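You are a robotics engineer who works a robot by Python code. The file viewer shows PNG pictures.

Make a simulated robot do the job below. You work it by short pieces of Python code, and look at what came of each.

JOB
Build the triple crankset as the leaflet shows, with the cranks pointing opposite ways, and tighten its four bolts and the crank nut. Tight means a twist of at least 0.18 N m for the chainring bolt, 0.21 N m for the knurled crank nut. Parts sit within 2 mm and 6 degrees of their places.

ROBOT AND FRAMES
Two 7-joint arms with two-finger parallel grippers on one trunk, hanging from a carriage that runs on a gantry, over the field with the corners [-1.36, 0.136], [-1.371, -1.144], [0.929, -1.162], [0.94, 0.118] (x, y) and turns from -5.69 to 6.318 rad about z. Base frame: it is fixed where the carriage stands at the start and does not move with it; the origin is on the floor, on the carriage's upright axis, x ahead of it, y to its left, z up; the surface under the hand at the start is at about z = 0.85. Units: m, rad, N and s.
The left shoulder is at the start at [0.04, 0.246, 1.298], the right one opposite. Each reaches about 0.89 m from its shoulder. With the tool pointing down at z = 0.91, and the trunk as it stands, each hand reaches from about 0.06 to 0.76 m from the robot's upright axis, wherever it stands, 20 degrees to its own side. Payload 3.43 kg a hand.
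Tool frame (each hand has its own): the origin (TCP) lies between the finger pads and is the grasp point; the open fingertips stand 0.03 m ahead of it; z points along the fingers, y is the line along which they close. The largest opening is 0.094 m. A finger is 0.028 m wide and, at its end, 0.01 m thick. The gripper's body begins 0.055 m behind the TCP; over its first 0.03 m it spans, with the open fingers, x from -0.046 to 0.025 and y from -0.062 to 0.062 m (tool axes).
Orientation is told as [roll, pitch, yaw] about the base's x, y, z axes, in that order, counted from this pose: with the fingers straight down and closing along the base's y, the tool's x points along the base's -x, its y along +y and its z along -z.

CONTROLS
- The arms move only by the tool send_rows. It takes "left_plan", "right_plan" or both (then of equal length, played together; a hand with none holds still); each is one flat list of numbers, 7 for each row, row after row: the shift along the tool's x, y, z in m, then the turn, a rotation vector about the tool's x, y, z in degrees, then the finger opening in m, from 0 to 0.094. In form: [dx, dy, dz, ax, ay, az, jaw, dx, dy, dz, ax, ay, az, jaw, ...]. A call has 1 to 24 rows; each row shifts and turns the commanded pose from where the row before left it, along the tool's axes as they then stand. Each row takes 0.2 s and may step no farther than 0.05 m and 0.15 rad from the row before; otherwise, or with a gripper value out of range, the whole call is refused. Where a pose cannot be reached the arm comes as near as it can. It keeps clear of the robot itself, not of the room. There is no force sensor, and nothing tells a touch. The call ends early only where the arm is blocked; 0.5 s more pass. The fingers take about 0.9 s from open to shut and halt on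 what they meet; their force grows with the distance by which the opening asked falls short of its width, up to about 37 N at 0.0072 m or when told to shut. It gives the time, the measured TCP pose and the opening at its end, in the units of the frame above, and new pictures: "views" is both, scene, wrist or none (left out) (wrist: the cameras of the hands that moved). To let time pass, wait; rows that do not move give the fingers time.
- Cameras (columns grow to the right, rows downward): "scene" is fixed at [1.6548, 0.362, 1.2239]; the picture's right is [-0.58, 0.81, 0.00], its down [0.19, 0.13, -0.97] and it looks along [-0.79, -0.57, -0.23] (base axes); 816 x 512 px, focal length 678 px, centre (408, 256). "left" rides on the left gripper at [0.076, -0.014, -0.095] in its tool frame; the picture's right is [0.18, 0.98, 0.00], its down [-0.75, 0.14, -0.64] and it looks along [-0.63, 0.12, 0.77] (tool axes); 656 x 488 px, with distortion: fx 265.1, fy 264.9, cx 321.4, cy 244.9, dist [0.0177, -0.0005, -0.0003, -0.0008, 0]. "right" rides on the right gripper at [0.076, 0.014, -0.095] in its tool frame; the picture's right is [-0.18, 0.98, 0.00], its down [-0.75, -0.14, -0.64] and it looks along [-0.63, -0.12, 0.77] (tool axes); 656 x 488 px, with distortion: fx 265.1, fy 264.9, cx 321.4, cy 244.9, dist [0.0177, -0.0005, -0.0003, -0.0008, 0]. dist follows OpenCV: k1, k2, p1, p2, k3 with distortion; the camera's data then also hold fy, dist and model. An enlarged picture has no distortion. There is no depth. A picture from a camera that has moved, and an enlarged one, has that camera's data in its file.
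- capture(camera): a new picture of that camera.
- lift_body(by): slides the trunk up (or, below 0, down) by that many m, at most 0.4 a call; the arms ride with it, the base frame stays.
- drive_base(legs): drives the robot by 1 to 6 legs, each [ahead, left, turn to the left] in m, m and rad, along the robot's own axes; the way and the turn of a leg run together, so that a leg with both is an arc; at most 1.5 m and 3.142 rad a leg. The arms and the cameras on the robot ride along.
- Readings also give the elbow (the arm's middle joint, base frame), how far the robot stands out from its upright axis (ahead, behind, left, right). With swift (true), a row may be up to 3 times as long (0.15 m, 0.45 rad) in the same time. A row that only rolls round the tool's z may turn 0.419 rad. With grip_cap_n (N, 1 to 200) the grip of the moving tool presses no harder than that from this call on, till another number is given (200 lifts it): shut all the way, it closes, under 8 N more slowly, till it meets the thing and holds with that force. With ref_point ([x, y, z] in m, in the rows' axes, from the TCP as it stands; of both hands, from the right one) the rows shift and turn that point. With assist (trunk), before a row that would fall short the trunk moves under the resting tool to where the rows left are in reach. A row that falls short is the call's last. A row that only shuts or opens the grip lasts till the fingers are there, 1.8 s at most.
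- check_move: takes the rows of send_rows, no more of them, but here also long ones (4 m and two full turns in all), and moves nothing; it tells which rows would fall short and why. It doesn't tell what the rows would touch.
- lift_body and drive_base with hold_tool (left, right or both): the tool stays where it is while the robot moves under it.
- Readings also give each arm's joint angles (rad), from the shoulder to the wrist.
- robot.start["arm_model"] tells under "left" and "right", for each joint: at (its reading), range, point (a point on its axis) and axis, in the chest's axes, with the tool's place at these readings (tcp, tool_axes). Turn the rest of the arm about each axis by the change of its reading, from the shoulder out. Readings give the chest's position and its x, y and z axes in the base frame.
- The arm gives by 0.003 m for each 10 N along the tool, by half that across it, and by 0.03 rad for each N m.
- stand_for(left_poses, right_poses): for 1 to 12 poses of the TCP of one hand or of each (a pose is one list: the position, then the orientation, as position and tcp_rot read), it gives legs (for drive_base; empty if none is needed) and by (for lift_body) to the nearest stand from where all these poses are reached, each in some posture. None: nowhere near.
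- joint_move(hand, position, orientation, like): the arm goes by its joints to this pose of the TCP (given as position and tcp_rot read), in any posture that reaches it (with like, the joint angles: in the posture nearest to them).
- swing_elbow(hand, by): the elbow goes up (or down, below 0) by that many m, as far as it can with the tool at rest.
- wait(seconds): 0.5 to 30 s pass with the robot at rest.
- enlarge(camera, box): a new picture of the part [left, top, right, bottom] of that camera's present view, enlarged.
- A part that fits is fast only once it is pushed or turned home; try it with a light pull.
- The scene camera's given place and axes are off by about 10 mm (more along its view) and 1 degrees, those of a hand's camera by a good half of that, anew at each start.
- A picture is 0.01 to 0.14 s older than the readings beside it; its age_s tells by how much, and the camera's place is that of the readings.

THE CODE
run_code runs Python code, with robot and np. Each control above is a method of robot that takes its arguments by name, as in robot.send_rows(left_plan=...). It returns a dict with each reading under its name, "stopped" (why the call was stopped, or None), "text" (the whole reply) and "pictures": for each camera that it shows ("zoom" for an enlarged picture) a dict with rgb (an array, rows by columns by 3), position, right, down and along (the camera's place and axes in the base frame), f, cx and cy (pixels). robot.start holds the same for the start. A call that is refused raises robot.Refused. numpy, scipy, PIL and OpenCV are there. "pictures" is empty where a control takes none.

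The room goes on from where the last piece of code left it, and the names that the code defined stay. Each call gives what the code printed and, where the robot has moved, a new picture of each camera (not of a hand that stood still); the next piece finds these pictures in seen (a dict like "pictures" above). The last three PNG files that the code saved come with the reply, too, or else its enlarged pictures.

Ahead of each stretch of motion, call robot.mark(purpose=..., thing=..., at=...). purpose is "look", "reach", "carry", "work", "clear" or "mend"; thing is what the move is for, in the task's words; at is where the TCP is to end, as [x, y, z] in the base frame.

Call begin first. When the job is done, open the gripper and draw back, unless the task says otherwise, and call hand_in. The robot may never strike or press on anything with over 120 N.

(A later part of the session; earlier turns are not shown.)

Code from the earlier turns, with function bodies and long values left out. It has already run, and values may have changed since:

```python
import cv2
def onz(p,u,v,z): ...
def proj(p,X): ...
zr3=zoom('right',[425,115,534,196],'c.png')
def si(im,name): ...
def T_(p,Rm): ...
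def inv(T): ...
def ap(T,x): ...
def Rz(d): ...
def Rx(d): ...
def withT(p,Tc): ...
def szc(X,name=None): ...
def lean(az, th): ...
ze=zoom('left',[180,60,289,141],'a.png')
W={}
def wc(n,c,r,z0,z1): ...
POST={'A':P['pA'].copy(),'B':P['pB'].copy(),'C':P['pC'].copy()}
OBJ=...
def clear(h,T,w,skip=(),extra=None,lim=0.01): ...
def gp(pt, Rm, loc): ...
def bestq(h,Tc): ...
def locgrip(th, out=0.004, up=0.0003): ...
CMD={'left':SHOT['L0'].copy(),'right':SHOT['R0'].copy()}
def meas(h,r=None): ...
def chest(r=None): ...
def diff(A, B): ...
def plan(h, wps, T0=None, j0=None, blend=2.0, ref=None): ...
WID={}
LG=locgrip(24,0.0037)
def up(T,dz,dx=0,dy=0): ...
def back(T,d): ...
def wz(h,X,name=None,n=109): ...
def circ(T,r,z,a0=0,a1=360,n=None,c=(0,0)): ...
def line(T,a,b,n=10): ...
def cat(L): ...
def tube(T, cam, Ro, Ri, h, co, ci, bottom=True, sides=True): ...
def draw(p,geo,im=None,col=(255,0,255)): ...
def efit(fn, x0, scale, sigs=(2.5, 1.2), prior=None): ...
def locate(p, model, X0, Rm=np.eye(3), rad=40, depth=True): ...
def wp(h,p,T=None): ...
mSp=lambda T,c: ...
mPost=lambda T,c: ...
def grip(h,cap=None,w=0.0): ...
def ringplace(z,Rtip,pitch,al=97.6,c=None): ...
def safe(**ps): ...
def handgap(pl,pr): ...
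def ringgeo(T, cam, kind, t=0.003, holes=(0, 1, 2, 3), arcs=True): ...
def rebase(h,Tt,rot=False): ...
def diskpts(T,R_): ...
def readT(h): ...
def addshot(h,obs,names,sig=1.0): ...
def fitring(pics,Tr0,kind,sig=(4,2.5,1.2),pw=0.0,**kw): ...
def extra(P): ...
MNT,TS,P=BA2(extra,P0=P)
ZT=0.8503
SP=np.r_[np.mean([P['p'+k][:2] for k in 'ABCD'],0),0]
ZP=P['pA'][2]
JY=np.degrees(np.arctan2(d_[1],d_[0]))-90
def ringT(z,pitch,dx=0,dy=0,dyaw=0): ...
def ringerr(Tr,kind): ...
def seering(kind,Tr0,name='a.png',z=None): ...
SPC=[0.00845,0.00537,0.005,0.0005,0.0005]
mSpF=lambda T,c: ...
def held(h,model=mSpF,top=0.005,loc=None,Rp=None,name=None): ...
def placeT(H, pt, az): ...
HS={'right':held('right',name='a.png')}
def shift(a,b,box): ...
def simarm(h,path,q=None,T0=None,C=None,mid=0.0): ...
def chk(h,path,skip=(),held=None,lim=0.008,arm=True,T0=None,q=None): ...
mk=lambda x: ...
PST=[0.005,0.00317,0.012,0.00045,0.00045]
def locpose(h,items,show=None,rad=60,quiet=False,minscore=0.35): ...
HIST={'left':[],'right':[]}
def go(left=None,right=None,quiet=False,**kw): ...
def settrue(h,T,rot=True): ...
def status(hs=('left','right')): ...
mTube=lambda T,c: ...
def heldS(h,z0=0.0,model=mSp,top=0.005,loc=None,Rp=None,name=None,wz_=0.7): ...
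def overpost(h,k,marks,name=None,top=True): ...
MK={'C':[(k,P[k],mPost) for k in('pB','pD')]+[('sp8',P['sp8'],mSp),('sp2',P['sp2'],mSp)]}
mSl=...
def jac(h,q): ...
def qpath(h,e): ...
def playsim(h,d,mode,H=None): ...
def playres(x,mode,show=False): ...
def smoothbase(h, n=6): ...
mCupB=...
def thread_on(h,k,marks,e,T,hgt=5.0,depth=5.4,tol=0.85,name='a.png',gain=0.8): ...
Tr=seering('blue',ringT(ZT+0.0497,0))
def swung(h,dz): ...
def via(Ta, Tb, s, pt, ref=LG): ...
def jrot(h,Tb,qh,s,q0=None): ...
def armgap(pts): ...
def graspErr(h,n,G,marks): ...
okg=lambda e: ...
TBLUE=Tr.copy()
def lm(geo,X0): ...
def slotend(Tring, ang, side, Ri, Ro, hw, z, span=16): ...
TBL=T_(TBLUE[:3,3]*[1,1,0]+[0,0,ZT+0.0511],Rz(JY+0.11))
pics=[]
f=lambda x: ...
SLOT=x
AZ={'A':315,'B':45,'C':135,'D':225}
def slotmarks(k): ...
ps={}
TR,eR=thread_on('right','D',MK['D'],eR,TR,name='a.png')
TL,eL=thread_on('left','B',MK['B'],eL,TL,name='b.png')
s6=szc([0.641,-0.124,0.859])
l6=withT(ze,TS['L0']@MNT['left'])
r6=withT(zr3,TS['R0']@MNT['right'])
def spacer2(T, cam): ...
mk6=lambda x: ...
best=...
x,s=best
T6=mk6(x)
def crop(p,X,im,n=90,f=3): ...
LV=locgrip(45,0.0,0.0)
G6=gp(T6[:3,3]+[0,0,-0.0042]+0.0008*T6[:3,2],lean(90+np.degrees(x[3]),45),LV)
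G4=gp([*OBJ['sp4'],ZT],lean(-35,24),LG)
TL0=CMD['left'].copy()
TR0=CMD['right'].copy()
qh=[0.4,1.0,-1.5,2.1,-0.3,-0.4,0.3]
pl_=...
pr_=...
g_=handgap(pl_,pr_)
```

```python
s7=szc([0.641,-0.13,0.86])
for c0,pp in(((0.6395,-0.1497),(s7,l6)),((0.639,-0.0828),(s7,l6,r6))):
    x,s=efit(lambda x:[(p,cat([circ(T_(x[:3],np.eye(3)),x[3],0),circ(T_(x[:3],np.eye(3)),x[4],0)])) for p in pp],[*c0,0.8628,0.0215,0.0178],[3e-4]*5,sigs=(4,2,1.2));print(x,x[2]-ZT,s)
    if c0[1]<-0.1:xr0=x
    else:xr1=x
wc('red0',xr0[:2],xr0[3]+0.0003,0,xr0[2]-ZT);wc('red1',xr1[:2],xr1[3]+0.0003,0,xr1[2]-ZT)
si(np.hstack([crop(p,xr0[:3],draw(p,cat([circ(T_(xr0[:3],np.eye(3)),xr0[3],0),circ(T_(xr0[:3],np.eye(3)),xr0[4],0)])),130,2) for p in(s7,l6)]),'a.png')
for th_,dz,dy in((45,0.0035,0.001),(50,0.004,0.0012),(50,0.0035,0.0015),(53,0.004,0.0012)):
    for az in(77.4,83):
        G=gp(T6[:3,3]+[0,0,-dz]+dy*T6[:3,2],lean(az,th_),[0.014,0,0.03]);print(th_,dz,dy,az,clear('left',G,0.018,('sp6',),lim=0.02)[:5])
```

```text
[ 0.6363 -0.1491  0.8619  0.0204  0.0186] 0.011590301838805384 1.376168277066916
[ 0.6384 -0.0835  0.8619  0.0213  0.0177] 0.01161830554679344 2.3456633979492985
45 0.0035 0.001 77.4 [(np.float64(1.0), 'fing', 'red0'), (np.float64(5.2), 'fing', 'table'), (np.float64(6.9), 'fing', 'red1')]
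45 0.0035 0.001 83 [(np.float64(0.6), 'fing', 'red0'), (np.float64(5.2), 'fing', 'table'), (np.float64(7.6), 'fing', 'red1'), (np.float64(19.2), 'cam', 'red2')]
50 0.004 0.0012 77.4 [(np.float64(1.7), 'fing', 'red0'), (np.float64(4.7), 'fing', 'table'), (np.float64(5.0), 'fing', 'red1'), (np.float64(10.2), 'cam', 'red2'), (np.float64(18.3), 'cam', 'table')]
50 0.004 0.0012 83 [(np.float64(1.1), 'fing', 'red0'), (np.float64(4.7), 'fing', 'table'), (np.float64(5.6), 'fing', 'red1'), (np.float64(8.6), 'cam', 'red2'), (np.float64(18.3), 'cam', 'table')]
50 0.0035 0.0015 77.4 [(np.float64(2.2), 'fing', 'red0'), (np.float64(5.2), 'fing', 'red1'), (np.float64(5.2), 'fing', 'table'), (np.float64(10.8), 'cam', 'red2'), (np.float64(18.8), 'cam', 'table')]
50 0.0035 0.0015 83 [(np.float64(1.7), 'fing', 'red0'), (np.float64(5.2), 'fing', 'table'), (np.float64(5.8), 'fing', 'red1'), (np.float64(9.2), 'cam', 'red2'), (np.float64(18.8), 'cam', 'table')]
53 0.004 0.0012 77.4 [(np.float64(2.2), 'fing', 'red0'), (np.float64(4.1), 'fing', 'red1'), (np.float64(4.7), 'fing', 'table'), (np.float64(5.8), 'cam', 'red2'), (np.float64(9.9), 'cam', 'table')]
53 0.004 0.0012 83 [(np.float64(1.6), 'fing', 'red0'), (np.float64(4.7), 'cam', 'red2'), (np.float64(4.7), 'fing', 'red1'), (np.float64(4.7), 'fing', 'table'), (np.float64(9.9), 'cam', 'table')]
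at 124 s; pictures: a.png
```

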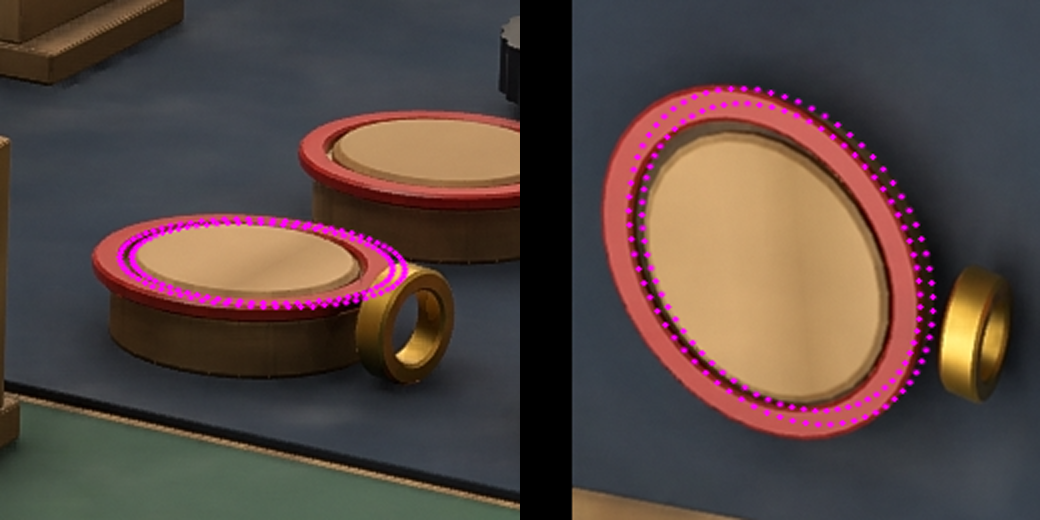

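```python
x,s=efit(lambda x:[(p,cat([circ(T_(x[:3],np.eye(3)),0.0213,0),circ(T_(x[:3],np.eye(3)),0.0177,0)])) for p in(s7,l6)],[0.6378,-0.1516,0.8619],[2e-4]*3,sigs=(2,1.2));print(x,s);xr0=x
wc('red0',xr0[:2],0.0221,0,0.0117);wc('red1',xr1[:2],0.0221,0,0.0117)
LV=np.array([0.014,0,0.03]);G6=gp(T6[:3,3]+[0,0,-0.004]+0.001*T6[:3,2],lean(77.4,47),LV);print(clear('left',G6,0.018,('sp6',),lim=0.02))
pl_=[(TL0,0.024)]*3+plan('left',[(back(TL0,0.03),0.015),(gp([0.93,-0.07,0.975],jrot('left',G6,qh,0.25),LG),0.04),(gp([0.70,-0.07,0.945],jrot('left',G6,qh,0.85),LG),0.042,0.028),(back(up(G6,0.012),0.016),0.025)],j0=0.024,ref=LG)
pr_=[(TR0,0.024)]*3+plan('right',[(back(TR0,0.03),0.015),(gp([0.865,-0.195,0.985],lean(-90,24),LG),0.02,None,0.11),(up(G4,0.075,0.03,0.0),0.018,0.030,0.13),(up(G4,0.02),0.02)],j0=0.024,ref=LG)
a_=chk('right',pr_[4:],lim=0.012,T0=pr_[3][0]);b_=chk('left',pl_[4:],lim=0.012,T0=pl_[3][0]);g_=handgap(pl_[4:],pr_[4:]);print(g_,len(pr_))
if g_>0.03 and min(a_[1],b_[1])>0.03 and safe(left=pl_,right=pr_):
    robot.mark(purpose='reach',thing='spacer on edge',at=[float(a) for a in G6[:3,3]])
    r=go(left=pl_,right=pr_)
    s1=szc([SP[0],SP[1],ZP],'a.png');w2=wz('left',T6[:3,3],'b.png')
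```

```text
[ 0.6376 -0.1519  0.862 ] 1.696075032165079
[(np.float64(1.2), 'fing', 'red0'), (np.float64(4.7), 'fing', 'table'), (np.float64(5.6), 'fing', 'red1'), (np.float64(16.1), 'cam', 'red2')]
right 21 rows; near: [(5.0, 0, 'fing', 'postD'), (9.7, 0, 'fing', 'blueon'), (11.7, 0, 'fing', 'spindle')] | arm gap 0.062 thread, ik err 0.0000, margin 0.28 [ 1.35  0.01 -2.29  1.48 -0.63  0.2   0.54]
left 16 rows; near: [(4.3, 0, 'fing', 'postB'), (9.7, 0, 'fing', 'blueon'), (9.7, 0, 'fing', 'spindle'), (11.9, 0, 'fing', 'hub')] | arm gap 0.096 thread, ik err 0.0000, margin 0.39 [ 0.65  0.88 -1.79  1.97 -0.36 -0.11  0.36]
0.04320979535524179 25
left pos [ 0.6462 -0.0992  0.9083] read-cmd [-2.01  0.69  0.47  0.37 -0.05 -0.28] w 0.0276 q [ 0.68  0.88 -1.83  1.98 -0.35 -0.12  0.37] elb [0.653 0.328 1.244]
right pos [ 0.7788 -0.1108  0.9037] read-cmd [-0.27  1.83  0.59 -0.17 -0.01 -0.23] w 0.0296 q [ 1.32  0.02 -2.24  1.48 -0.68  0.18  0.52] elb [ 0.835 -0.386  1.332]
at 131 s; pictures: scene, right, left, a.png, b.png
```

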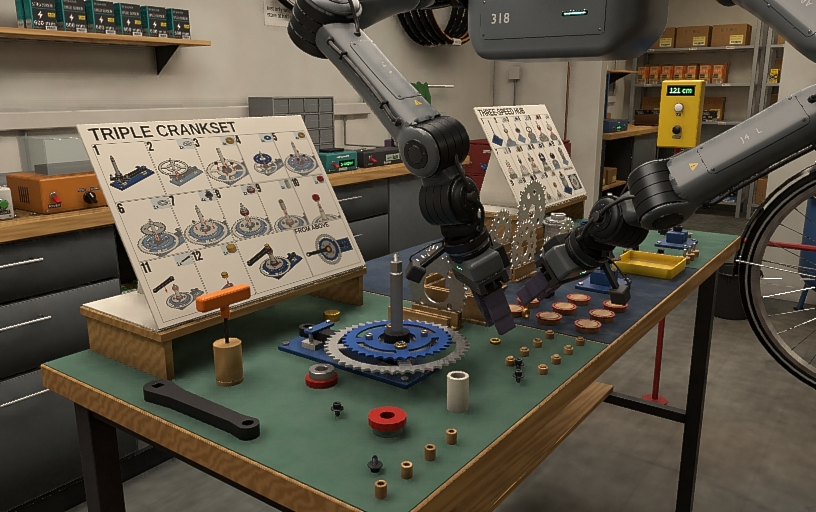

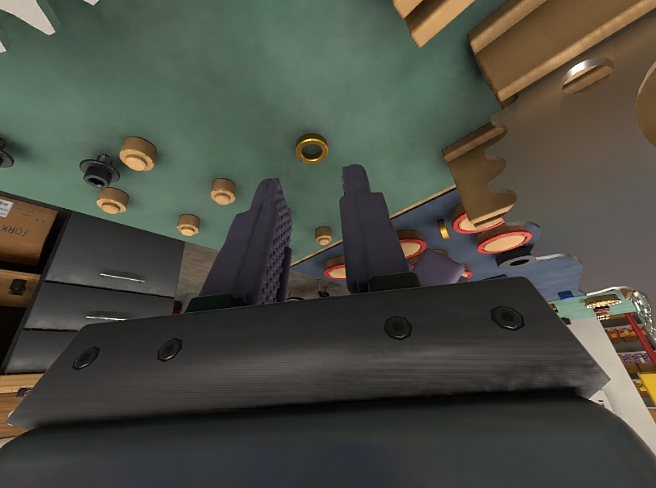

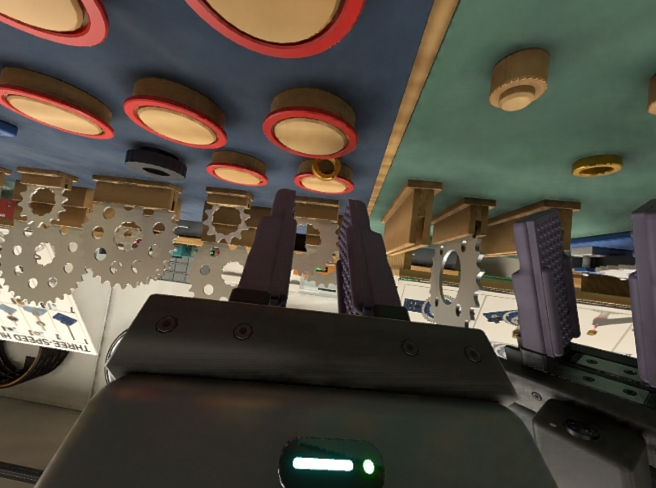

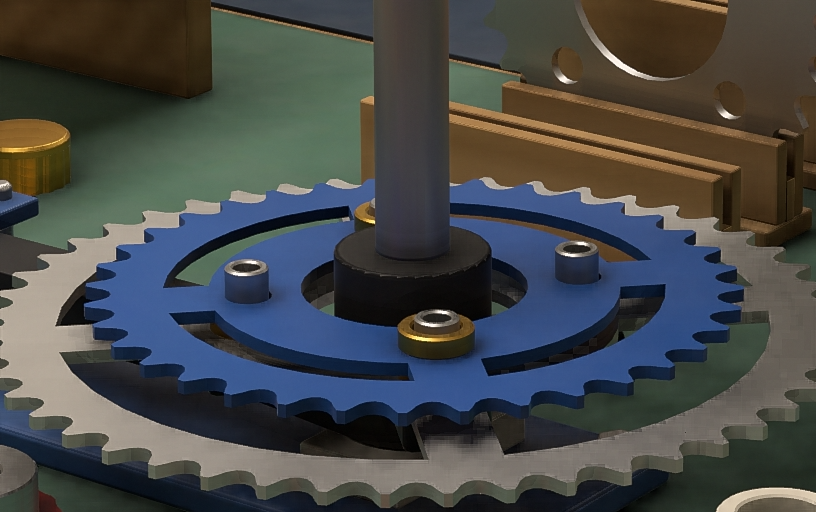

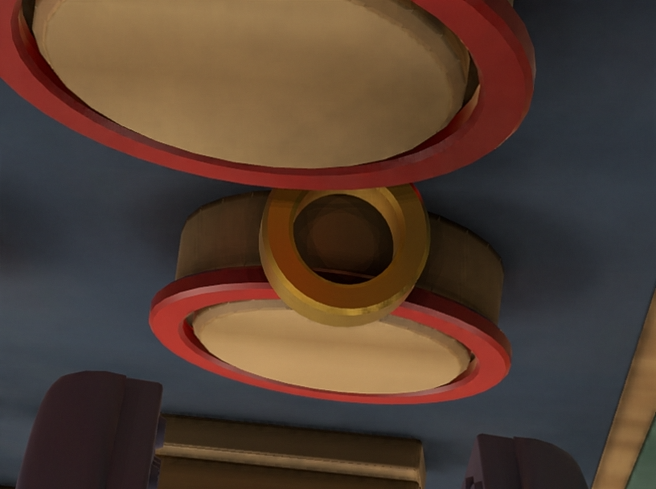

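```python
m6=lambda T,c:spacer2(T_(T[:3,3],T6[:3,:3]),c);mRed=lambda T,c:cat([circ(T,0.0213,0),circ(T,0.0177,0)])
MK['sp6']=[('sp6',T6[:3,3],m6),('red1',xr1[:3],mRed),('sp4',P['sp4'],mSp)]
TL,obs=locpose('left',MK['sp6'],'a.png',rad=45)
mPeg=lambda T,c:cat([circ(T,0.0036,0),circ(T,0.0064,-0.003)])
q_=wp('right',wz('right',P['a3']),readT('right'));sh=locate(q_,mPeg,P['a3'],rad=30,depth=False)[1]
x,s=efit(lambda x:[(q_,cat([circ(T_(sh+x[0]*q_['right']+x[1]*q_['down'],np.eye(3)),x[2],0),circ(T_(sh+x[0]*q_['right']+x[1]*q_['down'],np.eye(3)),x[3],x[4])]))],[0,0,0.0036,0.0068,-0.003],[1.5e-4]*5);print(x*1000,s)
PEG=x[2:];mPeg=lambda T,c:cat([circ(T,PEG[0],0),circ(T,PEG[1],PEG[2])])
MK['sp4']=[('sp4',P['sp4'],mSp),('a3',P['a3'],mPeg),('a4',P['a4'],mPeg),('b3',P['b3'],mPeg),('sp6',T6[:3,3],m6)]
TR,obs=locpose('right',MK['sp4'],'b.png',rad=45)
```

```text
sp6 [-0.1  0.1 -1.3] 0.46;  red1 [-0.3  0.1 -1.1] 0.46;  sp4 [-0.7  0.2 -1.2] 0.78;res [0.12 0.12 0.01] true-cmd [-0.69  0.76  1.67  0.33 -0.07 -0.34] true-read [1.32 0.06 1.21]
[ 0.384   0.1189  3.4545  6.9078 -3.1965] 0.5156949655961276
  sp4 [-0.5 -0.4  0.1] 0.8;  a3 [-0.7 -0.3  0.6] 0.52;  a4 [-0.6 -0.2  0.6] 0.56;  b3 [-0.7 -0.4  0.6] 0.53;  sp6 [ 0.3 -0.2 -0.8] 0.68;res [0.23 0.18 0.15 0.08 0.24] true-cmd [ 0.85  1.04  0.49 -0.39  0.35 -0.29] true-read [ 1.12 -0.79 -0.1 ]
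at 131 s; pictures: a.png, b.png
```

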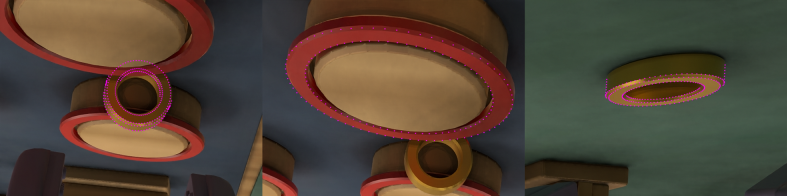

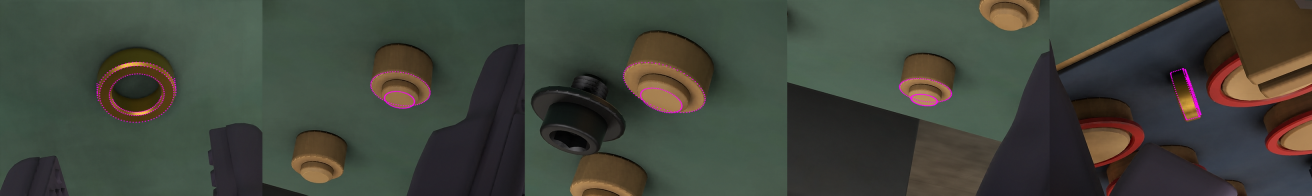

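```python
settrue('left',TL);settrue('right',T_(TR[:3,3],meas('right')[:3,:3]))
pl_=plan('left',[(up(G6,0.008,0.001,0.004),0.008),(G6,0.004,0.026)],blend=1)
pr_=plan('right',[(up(G4,0.010),0.008),(G4,0.004,0.025)],blend=1)
r=go(left=pl_,right=pr_,quiet=True)
eR=graspErr('right','sp4',G4,MK['sp4'][:1]+MK['sp4'][2:4])
TL,obs=locpose('left',MK['sp6'],None,rad=30);print(diff(G6,TL))
w2=wz('left',T6[:3,3],'a.png');s6=szc(T6[:3,3])
si(draw(s6,cat([line(TL,[0.014,sy*0.0236,0.03],[-0.014,sy*0.0236,0.03]) for sy in(1,)]+[line(TL,[0.014,sy*0.0136,0.03],[0.014,sy*0.0136,0.003]) for sy in(-1,1)]+[line(TL,[0.014,-0.0136,0.03],[-0.014,-0.0136,0.03])])),'b.png')
```

```text
res [0.18 0.12 0.06] true-cmd [-0.94  0.59 -0.76  0.12  0.21  0.15] true-read [ 0.73 -0.21 -0.26]
right sp4 spacer in the jaws: inward, side, up [-1.01 -0.12  0.62] size check [-0.37  0.39 -0.68]
  sp6 [-0.9  0.1  0.2] 0.36;  red1 [-1.3  0.1  0.4] 0.57;  sp4 [ 0.2 -0.   0.1] 0.76;res [0.17 0.19 0.03] true-cmd [ 1.49 -1.66 -1.73 -0.44 -0.03  0.18] true-read [ 0.33 -0.55  0.61]
[ 1.49 -1.66 -1.73 -0.44 -0.03  0.18]
at 133 s; pictures: scene, right, left, a.png, b.png
```

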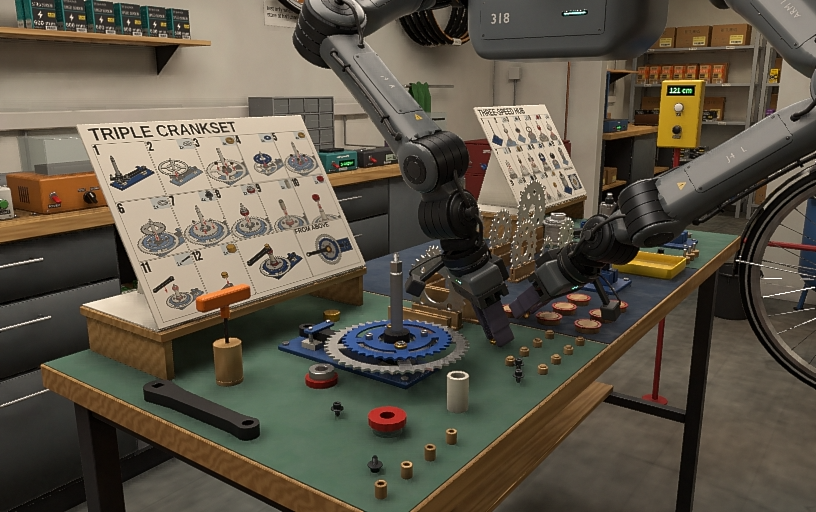

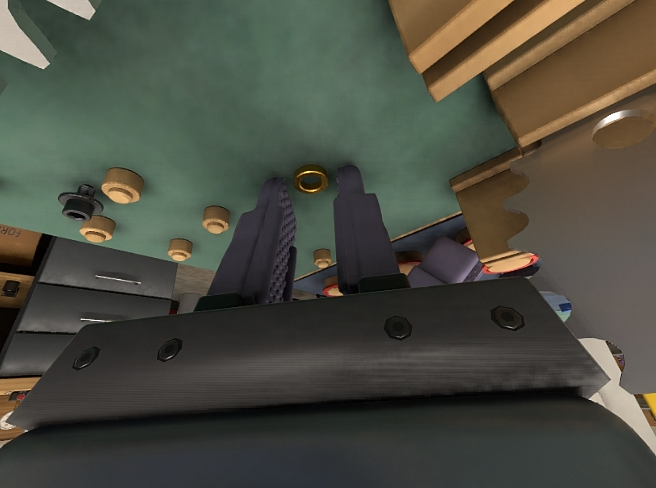

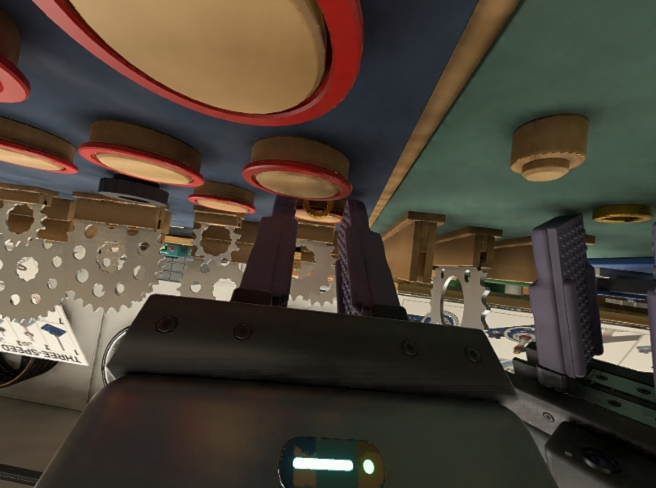

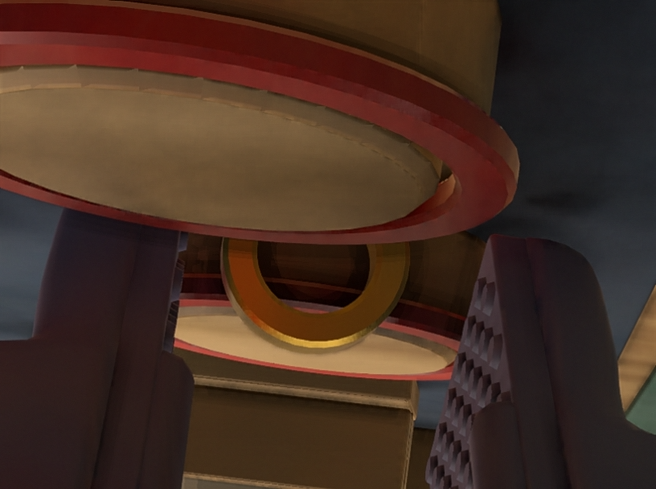

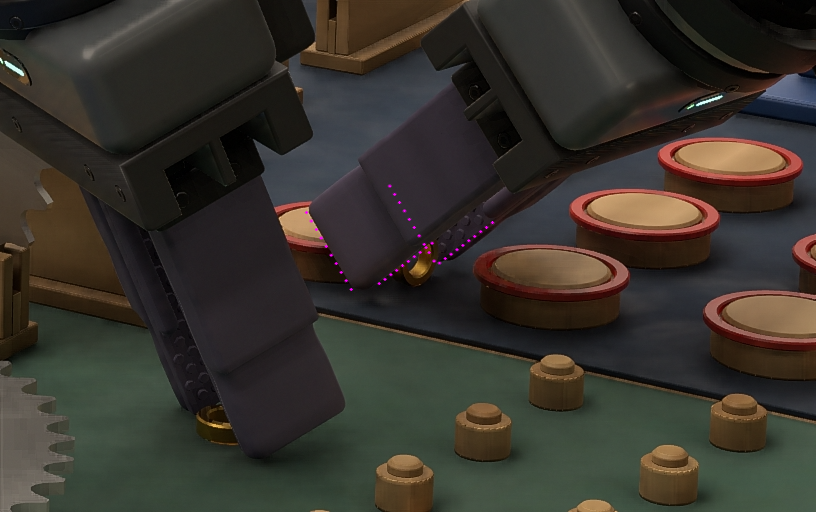

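```python
HIST['left'][-1]['true']=TL.copy()
T1=up(CMD['left'],0.0012,-0.0012,0.0014)
r=go(left=[(T1,0.024)],quiet=True)
TL,obs=locpose('left',MK['sp6'][1:],None,rad=30);d_=diff(G6,TL);print(d_,clear('left',TL,0.017,('sp6',)))
if abs(d_[1])<1.2 and abs(d_[2])<1.3:
    settrue('left',TL,False)
    r=go(left=[(CMD['left'].copy(),0.0)],right=[(CMD['right'].copy(),0.0)]);WID['left']=WID['right']=0.017;W.pop('sp6');W.pop('sp4')
    HS['right']=heldS('right',z0=0.0003,name='b.png')
w2=wz('left',T6[:3,3],'a.png')
```

```text
red1 [-1.9  0.2  0.5] 0.57;  sp4 [-0.3  0.   0.1] 0.76;res [0.07 0.06] true-cmd [ 1.64 -1.63 -2.12 -0.03 -0.48  0.15] true-read [ 1.44 -1.23  0.54]
[ 0.44 -0.23 -0.92 -0.03 -0.48  0.15] [(np.float64(0.9), 'fing', 'red0'), (np.float64(3.6), 'fing', 'table'), (np.float64(4.9), 'fing', 'red1')]
left pos [ 0.6448 -0.1108  0.8861] read-cmd [-1.62  0.04  1.03 -0.37 -0.08  0.14] w 0.0158 q [ 0.64  0.82 -1.83  1.9  -0.31 -0.09  0.34] elb [0.651 0.313 1.23 ]
right pos [ 0.7778 -0.1108  0.8829] read-cmd [-0.62  0.58 -0.12  0.01  0.11  0.32] w 0.0159 q [ 1.28  0.01 -2.26  1.41 -0.66  0.19  0.48] elb [ 0.831 -0.381  1.319]
held: size-based [-0.37 -0.02  0.09] used [-0.55  0.01  0.24] score 0.71
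at 135 s; pictures: scene, right, left, b.png, a.png
```

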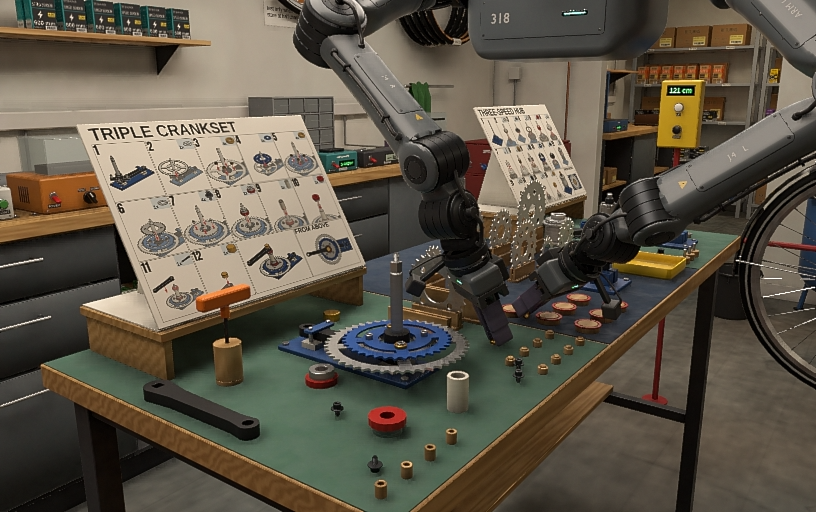

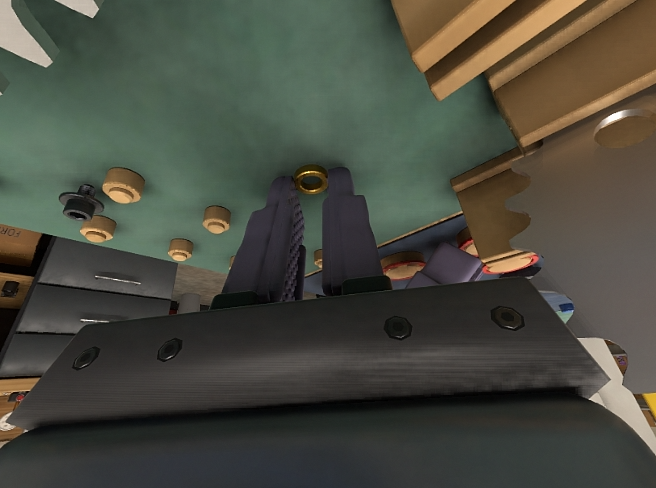

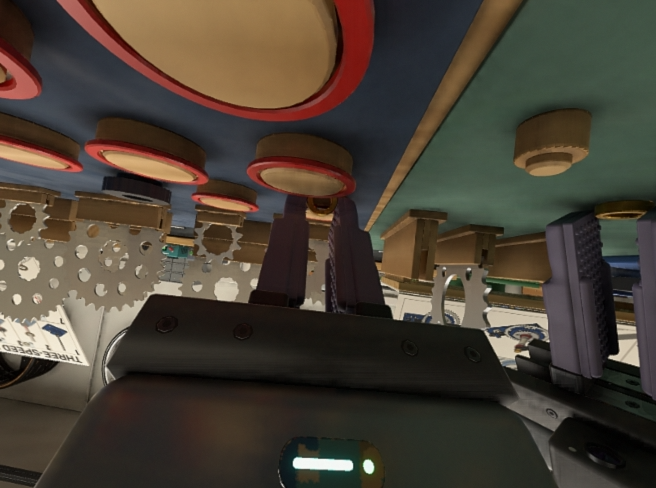

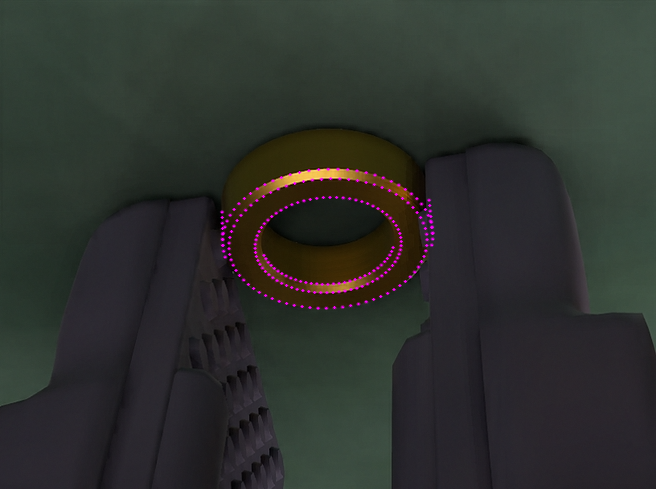

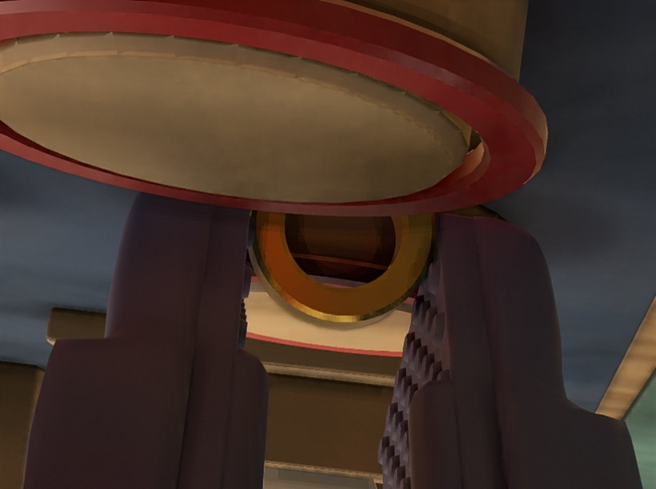

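```python
H6=inv(TL)@T6;H6[1,3]=0;print(H6)
for h in CMD:smoothbase(h)
TpR=placeT(HS['right'],POST['A']+[0,0,0.014],-50)
pr_=plan('right',[(up(CMD['right'],0.04),0.02),(gp([0.80,-0.115,0.99],lean(-40,24),LG),0.04),(gp([0.885,-0.205,1.04],lean(-50,24),LG),0.04),(gp([0.975,-0.225,0.99],lean(-50,24),LG),0.04),(up(TpR,0.022,0.002,-0.003),0.025),(up(TpR,0.008),0.012),(TpR,0.006)],ref=LG)
Rs=lean(110,-4);ax=Rs@H6[:3,2];tilt=np.arccos(abs(ax[2]));low=0.0083*np.sin(tilt)+0.0023*np.cos(tilt);print(np.degrees(tilt),low)
Ts=gp([0.797,-0.108,ZT+low+0.0003],Rs,H6[:3,3])
pl_=plan('left',[(up(CMD['left'],0.02,0.001,0.005),0.008),(gp([0.70,-0.10,0.91],lean(90,25),H6[:3,3]),0.012,None,0.07),(up(Ts,0.02),0.025),(Ts,0.007)],ref=H6[:3,3])
a_=chk('right',pr_,('table',),lim=0.015);b_=chk('left',pl_,lim=0.012);g_=handgap(pl_,pr_);print(g_)
```

```text
[[ 0.0042  0.7344  0.6787  0.0098]
 [ 1.     -0.0084  0.0029  0.    ]
 [ 0.0078  0.6787 -0.7344  0.0273]
 [ 0.      0.      0.      1.    ]]
38.742166153693624 0.006988210863845066
right 18 rows; near: [(7.8, 16, 'fing', 'spindle'), (9.9, 17, 'fing', 'postA'), (12.3, 16, 'fing', 'thread'), (13.7, 0, 'body', 'ring_small')] | arm gap 0.056 thread, ik err 0.0000, margin 0.31 [ 1.42  0.11 -2.24  1.02 -0.73  0.59  0.41]
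left 19 rows; near: [(1.8, 0, 'fing', 'red0'), (2.9, 18, 'fing', 'table'), (5.9, 0, 'fing', 'red1')] | arm gap 0.094 thread, ik err 0.0000, margin 0.12 [ 0.94  0.23 -1.7   1.5  -1.31 -0.59  1.6 ]
0.06099771986044043
at 135 s; pictures: none, as the robot has not moved
```

```python
if safe(left=pl_,right=pr_):
    robot.mark(purpose='carry',thing='spacers',at=[float(a) for a in TpR[:3,3]])
    r=go(left=pl_,right=pr_)
    MK['A']=[('cupB',P['cupB'],mCupB),('sleeve',P['sleeve'],mSl)]+slotmarks('A')
    TR,obs=locpose('right',[('pA',P['pA'],mPost)]+MK['A'],None,rad=40);eR=(ap(TR,HS['right'][:3,3])-POST['A'])*1000;print(eR)
    s6=szc([0.797,-0.108,ZT+0.007]);Tg=readT('left')@H6
    si(draw(s6,cat([spacer2(Tg,s6['position']),circ(T_([Tg[0,3],Tg[1,3],ZT],np.eye(3)),0.0085,0,n=20)])),'a.png');print(Tg[:3,3]-[0,0,ZT]);w2=wz('left',Tg[:3,3],'b.png')
```

```text
left pos [ 0.7998 -0.1178  0.8835] read-cmd [-0.82  1.75 -0.75 -0.09 -0.04  0.1 ] w 0.0158 q [ 1.02  0.22 -1.83  1.53 -1.23 -0.51  1.66] elb [0.796 0.133 1.256]
right pos [ 0.98   -0.1968  0.9511] read-cmd [-0.57 -0.36  0.3   0.1  -0.01  0.17] w 0.0158 q [ 1.42  0.11 -2.25  1.04 -0.72  0.59  0.42] elb [ 0.846 -0.419  1.368]
  pA [ 0.5  0.3 -0. ] 0.57;  cupB [-0.3 -0.1  0.3] 0.62;  sleeve [ 0.5  0.3 -0.1] 0.62;  slot [ 0.4  0.3 -0. ] 0.78;  slot [0.1 0.1 0.1] 0.8;  slot [ 0.4  0.2 -0.1] 0.91;  slot [0.7 0.5 0. ] 0.85;res [0.13 0.27 0.21 0.12 0.4  0.15 0.04] true-cmd [-0.38 -0.94  0.79 -0.02 -0.02  0.21] true-read [ 0.19 -0.58  0.48]
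[-0.3812 -0.9565 14.7848]
[ 0.7962 -0.1063  0.0065]
at 139 s; pictures: scene, right, left, a.png, b.png
```

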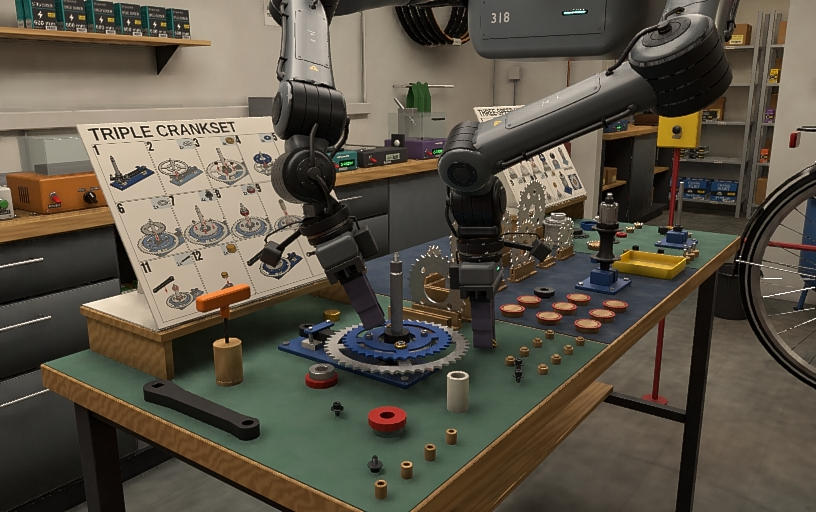

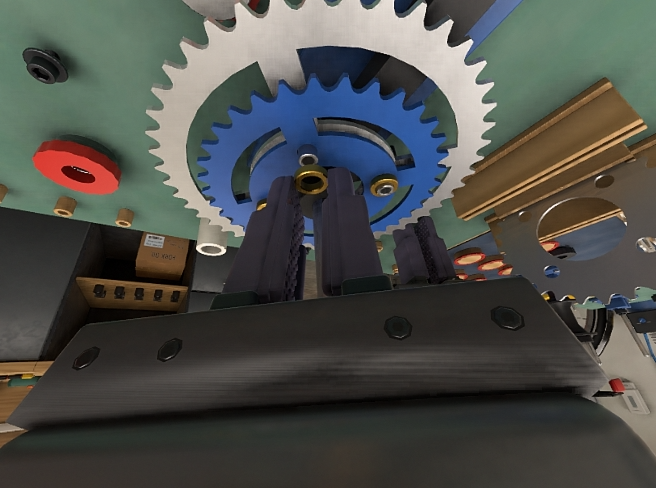

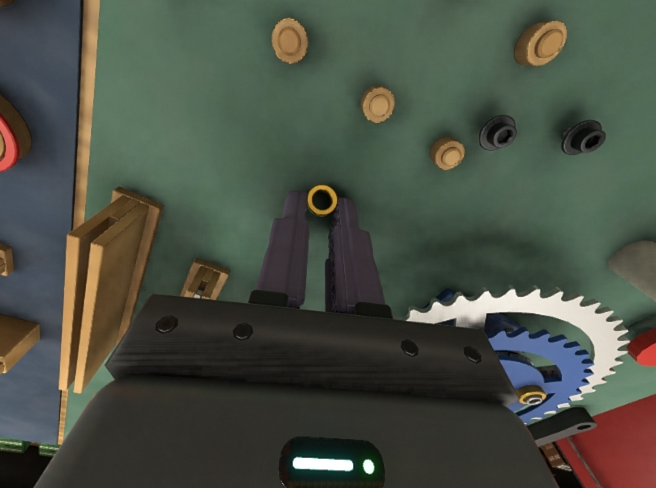

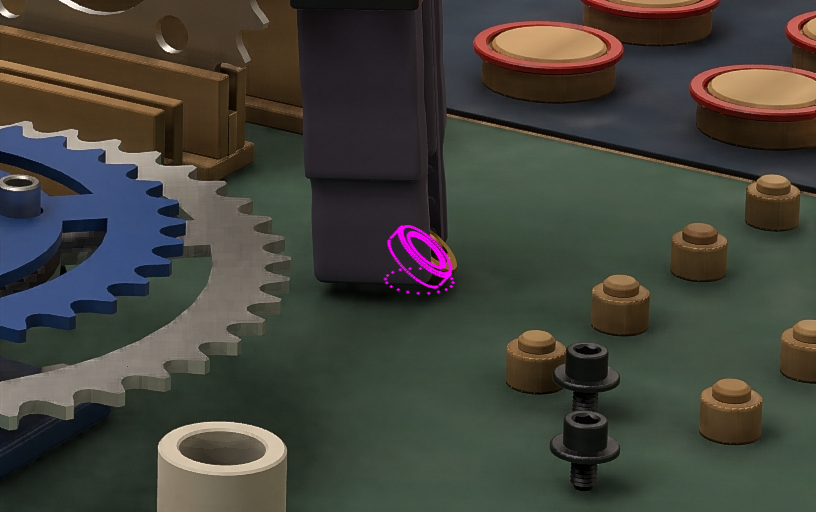

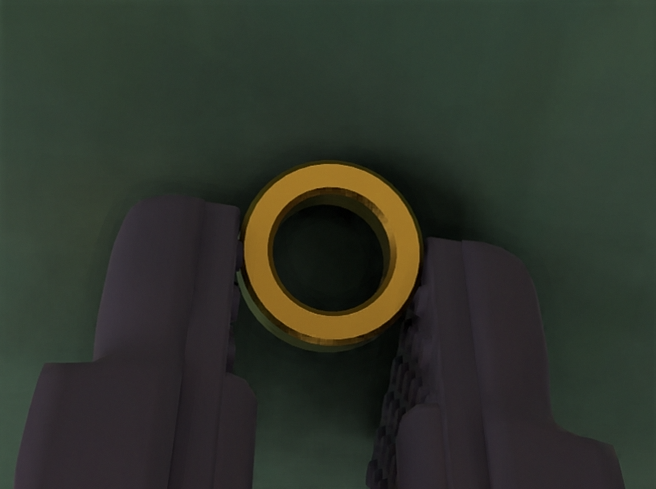

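```python
HIST['right'][-1]['true']=TR.copy()
T0=up(CMD['left'],-0.0005);c6=np.array([0.798,-0.110,ZT]);WID['left']=0
G6=gp(c6,lean(118,24),LG)
pl_=[(T0,0.030)]*3+plan('left',[(up(T0,0.008),0.008),(up(G6,0.014),0.02)],T0=T0,j0=0.030,ref=LG,blend=1.5)
rebase('right',TR,False);dz=-(eR[2]-7.0)/1000;T1=up(CMD['right'],dz,-eR[0]*0.0008,-eR[1]*0.0008);pr_=plan('right',[(up(T1,-dz*0.6),0.004),(T1,0.003)],blend=1)
chk('left',pl_,('table',),lim=0.012)
r=go(left=pl_,right=pr_,quiet=True)
TR,eR=overpost('right','A',MK['A']);TR,eR=thread_on('right','A',MK['A'],eR,TR,name='a.png')
s6=szc(c6);uv,X,s=locate(s6,mSp,c6+[0,0,0.005],rad=60,depth=False);P['sp6']=onz(s6,*uv,0.8554);print(P['sp6'],s)
si(draw(s6,mSp(T_(P['sp6'],np.eye(3)),s6['position'])),'b.png')
```

```text
left 10 rows; near: [] | arm gap 0.095 thread, ik err 0.0000, margin 0.22 [ 0.93  0.63 -1.87  1.87 -0.5  -0.63  1.29]
res [0.23 0.19 0.08 0.03 0.13 0.09] true-cmd [-0.33  0.61 -1.75  0.01 -0.01  0.17] true-read [-0.36 -0.04  0.69]
right held top - post A [-0.41  0.44  5.25]
res [0.26 0.18 0.1  0.06 0.12 0.11] true-cmd [ 0.29 -0.1   0.9  -0.16 -0.02  0.18] true-read [0.03 0.09 0.28]
right held top - post A [0.09 0.04 0.5 ]
[ 0.7975 -0.1069  0.8554] 0.7618900269687826
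at 142 s; pictures: scene, right, left, a.png, b.png
```

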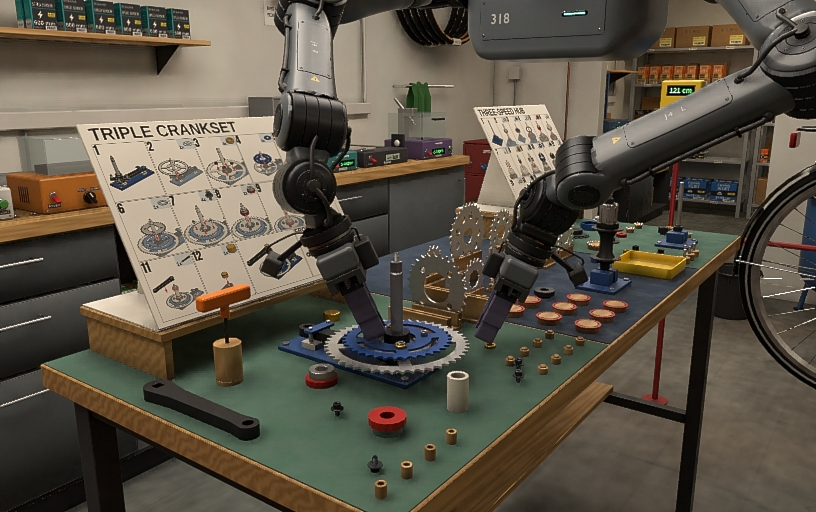

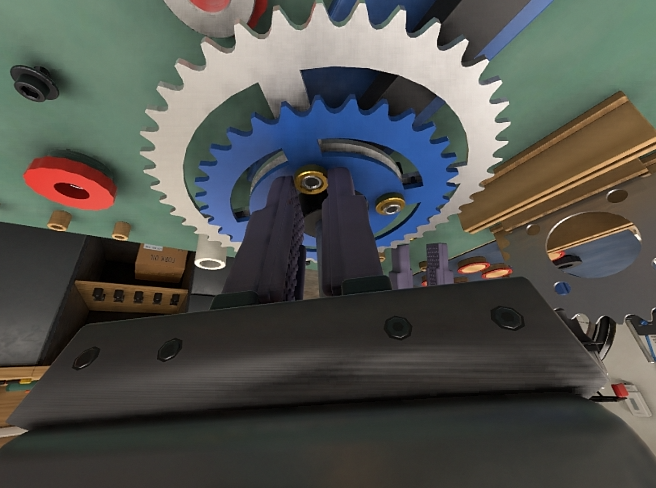

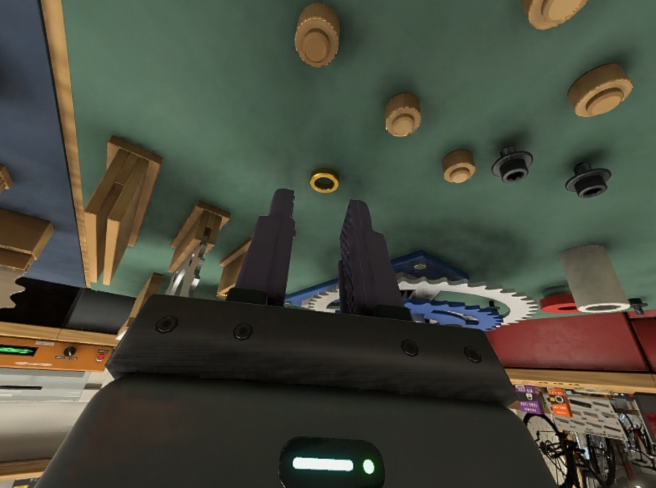

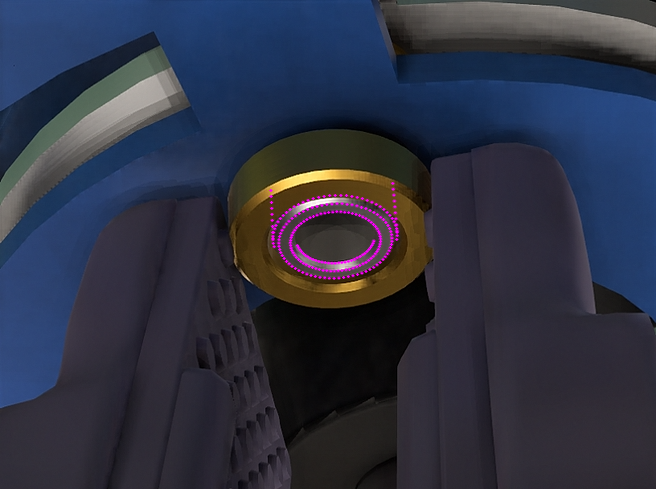

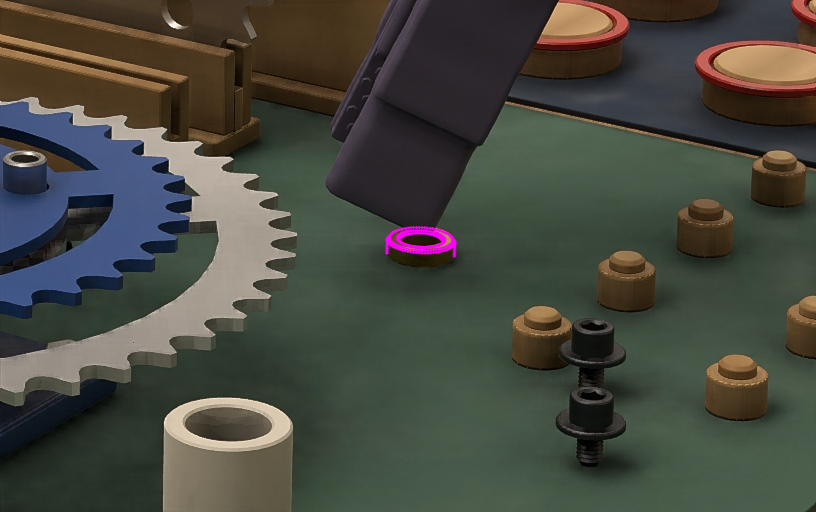

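```python
MK['sp6']=[('sp6',P['sp6'],mSp),('a2',P['a2'],mPeg),('a3',P['a3'],mPeg),('a4',P['a4'],mPeg),('b4',P['b4'],mPeg)]
TL,obs=locpose('left',MK['sp6'],None,rad=50);settrue('left',TL)
BV={'b2':[wp('left',wz('left',[0.8855,-0.0152,0.863]),TL)],'b3':[wp('left',wz('left',[0.849,-0.0333,0.863]),TL)]}
G6=gp([*P['sp6'][:2],ZT],lean(118,24),LG)
smoothbase('right');T0=CMD['right'].copy();WID['right']=0
TW=gp((0.935,-0.285,1.0),lean(-85,30),LG)
pr_=[(T0,0.024)]*3+plan('right',[(back(T0,0.03),0.015),(TW,0.03,0.034)],j0=0.024,ref=LG)
pl_=plan('left',[(up(G6,0.009),0.006),(G6,0.004,0.025)],blend=1)
a_=chk('right',pr_[4:],lim=0.012,T0=pr_[3][0])
robot.mark(purpose='reach',thing='spacer',at=[float(a) for a in G6[:3,3]])
r=go(left=pl_,right=pr_,quiet=True)
eL=graspErr('left','sp6',G6,MK['sp6'])
if not okg(eL):
    r=go(left=[(T_(G6[:3,3],CMD['left'][:3,:3]),0.022)],quiet=True);eL=graspErr('left','sp6',G6,MK['sp6'])
if okg(eL):
    r=grip('left',16);WID['left']=0.017
    HS['left']=heldS('left',z0=eL[2]/1000,name='a.png')
    smoothbase('left');TpL=placeT(HS['left'],POST['C']+[0,0,0.014],133)
    pl_=plan('left',[(up(CMD['left'],0.04),0.02),(gp([0.83,-0.10,0.94],lean(125,24),LG),0.035),(up(back(TpL,0.01),0.018),0.035),(up(TpL,0.008),0.012),(TpL,0.006)],ref=LG)
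    b_=chk('left',pl_,('table',),lim=0.012)
    if b_[0]>5 and safe(left=pl_):
        robot.mark(purpose='carry',thing='spacer',at=[float(a) for a in TpL[:3,3]])
        r=go(left=pl_,quiet=True)
        MK['C']=[('sleeve',P['sleeve'],mSl),('cupB',P['cupB'],mCupB)]+slotmarks('C')
        TL,obs=locpose('left',[('pC',P['pC'],mPost)]+MK['C'],None,rad=45);eL=(ap(TL,HS['left'][:3,3])-POST['C'])*1000;print(eL)
```

```text
sp6 [-0.6 -0.6  0.4] 0.86;  a2 [ 0.7 -0.2  1.1] 0.38;  a3 [ 0.3 -0.2  0.8] 0.4;  a4 [ 0.6 -0.   0.7] 0.56;  b4 [ 0.2 -0.5  1. ] 0.45;drop [0.78 0.49 0.06 0.49 0.08]
res [0.08 0.18 0.24 0.12] true-cmd [-1.25  0.77 -1.14 -0.39  0.05  0.25] true-read [-0.57  0.11  0.43]
right 8 rows; near: [(4.6, 0, 'fing', 'postA'), (10.0, 0, 'fing', 'blueon'), (10.4, 0, 'fing', 'spindle')] | arm gap 0.080 leaflet, ik err 0.0000, margin 0.35 [ 1.46  0.75 -1.97  1.72 -0.72  0.2   0.87]
drop [0.8  0.46 0.15 0.47 0.08]
res [0.05 0.13 0.23 0.07] true-cmd [ 0.73  0.69  0.21  0.19 -0.04 -0.08] true-read [-0.61  0.41 -0.62]
left sp6 spacer in the jaws: inward, side, up [ 0.22 -1.52 -0.46] size check [-1.24 -0.31 -0.9 ]
left pos [ 0.7971 -0.1037  0.8848] read-cmd [ 0.11 -0.47  0.21  0.18 -0.08  0.02] w 0.0157 q [ 0.91  0.63 -1.87  1.84 -0.47 -0.62  1.25] elb [0.734 0.262 1.251]
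held: size-based [-2.27 -0.38  2.48] used [ 0.67 -0.08  0.43] score 0.74
left 12 rows; near: [(9.8, 10, 'fing', 'spindle'), (10.0, 11, 'fing', 'postC')] | arm gap 0.095 thread, ik err 0.0000, margin 0.52 [ 1.06  0.47 -1.69  1.66 -0.77 -0.56  1.64]
  pC [-0.  -0.3  0.3] 0.68;  sleeve [-0.1 -0.5  0.6] 0.48;  cupB [-0.2 -0.4  0.2] 0.84;  slot [ 0.1 -0.3  0.4] 0.8;  slot [ 0.1 -0.2  0.4] 0.98;  slot [ 0.1 -0.2  0.3] 0.96;  slot [-0.1 -0.2  0.2] 0.99;res [0.08 0.15 0.07 0.04 0.06 0.04 0.09] true-cmd [-0.71  0.23 -0.5   0.13 -0.09  0.05] true-read [0.22 0.65 0.16]
[-0.6668  0.2902 13.4935]
at 149 s; pictures: scene, right, left, a.png
```

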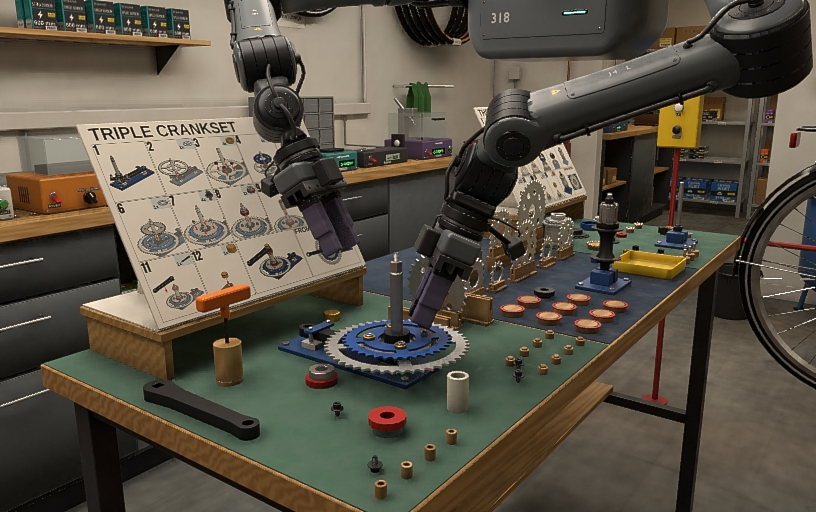

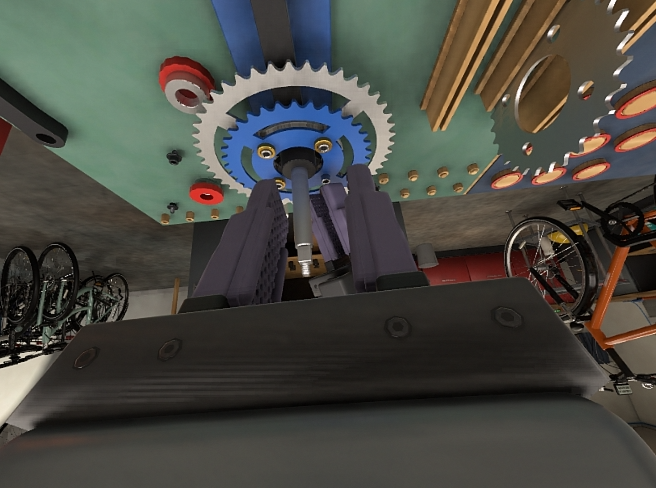

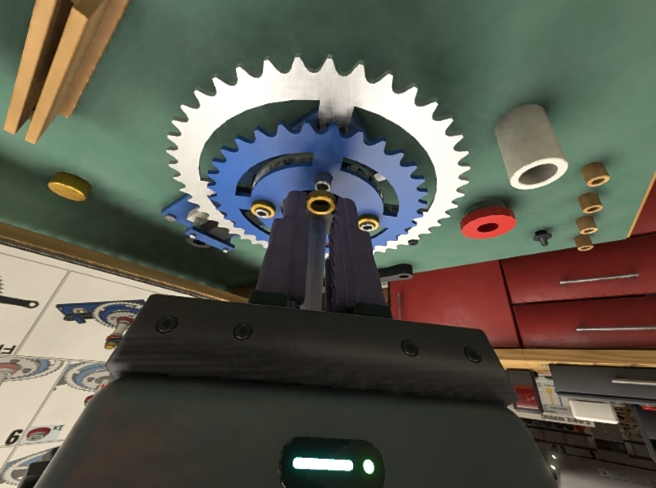

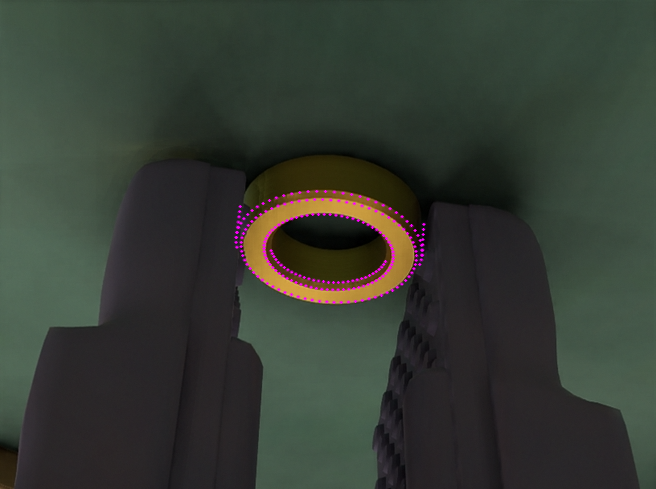

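```python
H=held('left',model=mSp,name='a.png');H2=held('left',model=mSpF);H3=heldS('left',z0=0.0)
```

```text
held: off [ 1.8   0.03 -0.4 ] tilt [-0.5 -3. ] score 0.85 y 0.03
held: off [ 1.65  0.01 -0.29] tilt [-0.5 -2.9] score 0.85 y 0.01
held: size-based [-0.97 -0.28  1.64] used [ 0.67 -0.12  0.49] score 0.7
at 149 s; pictures: a.png
```

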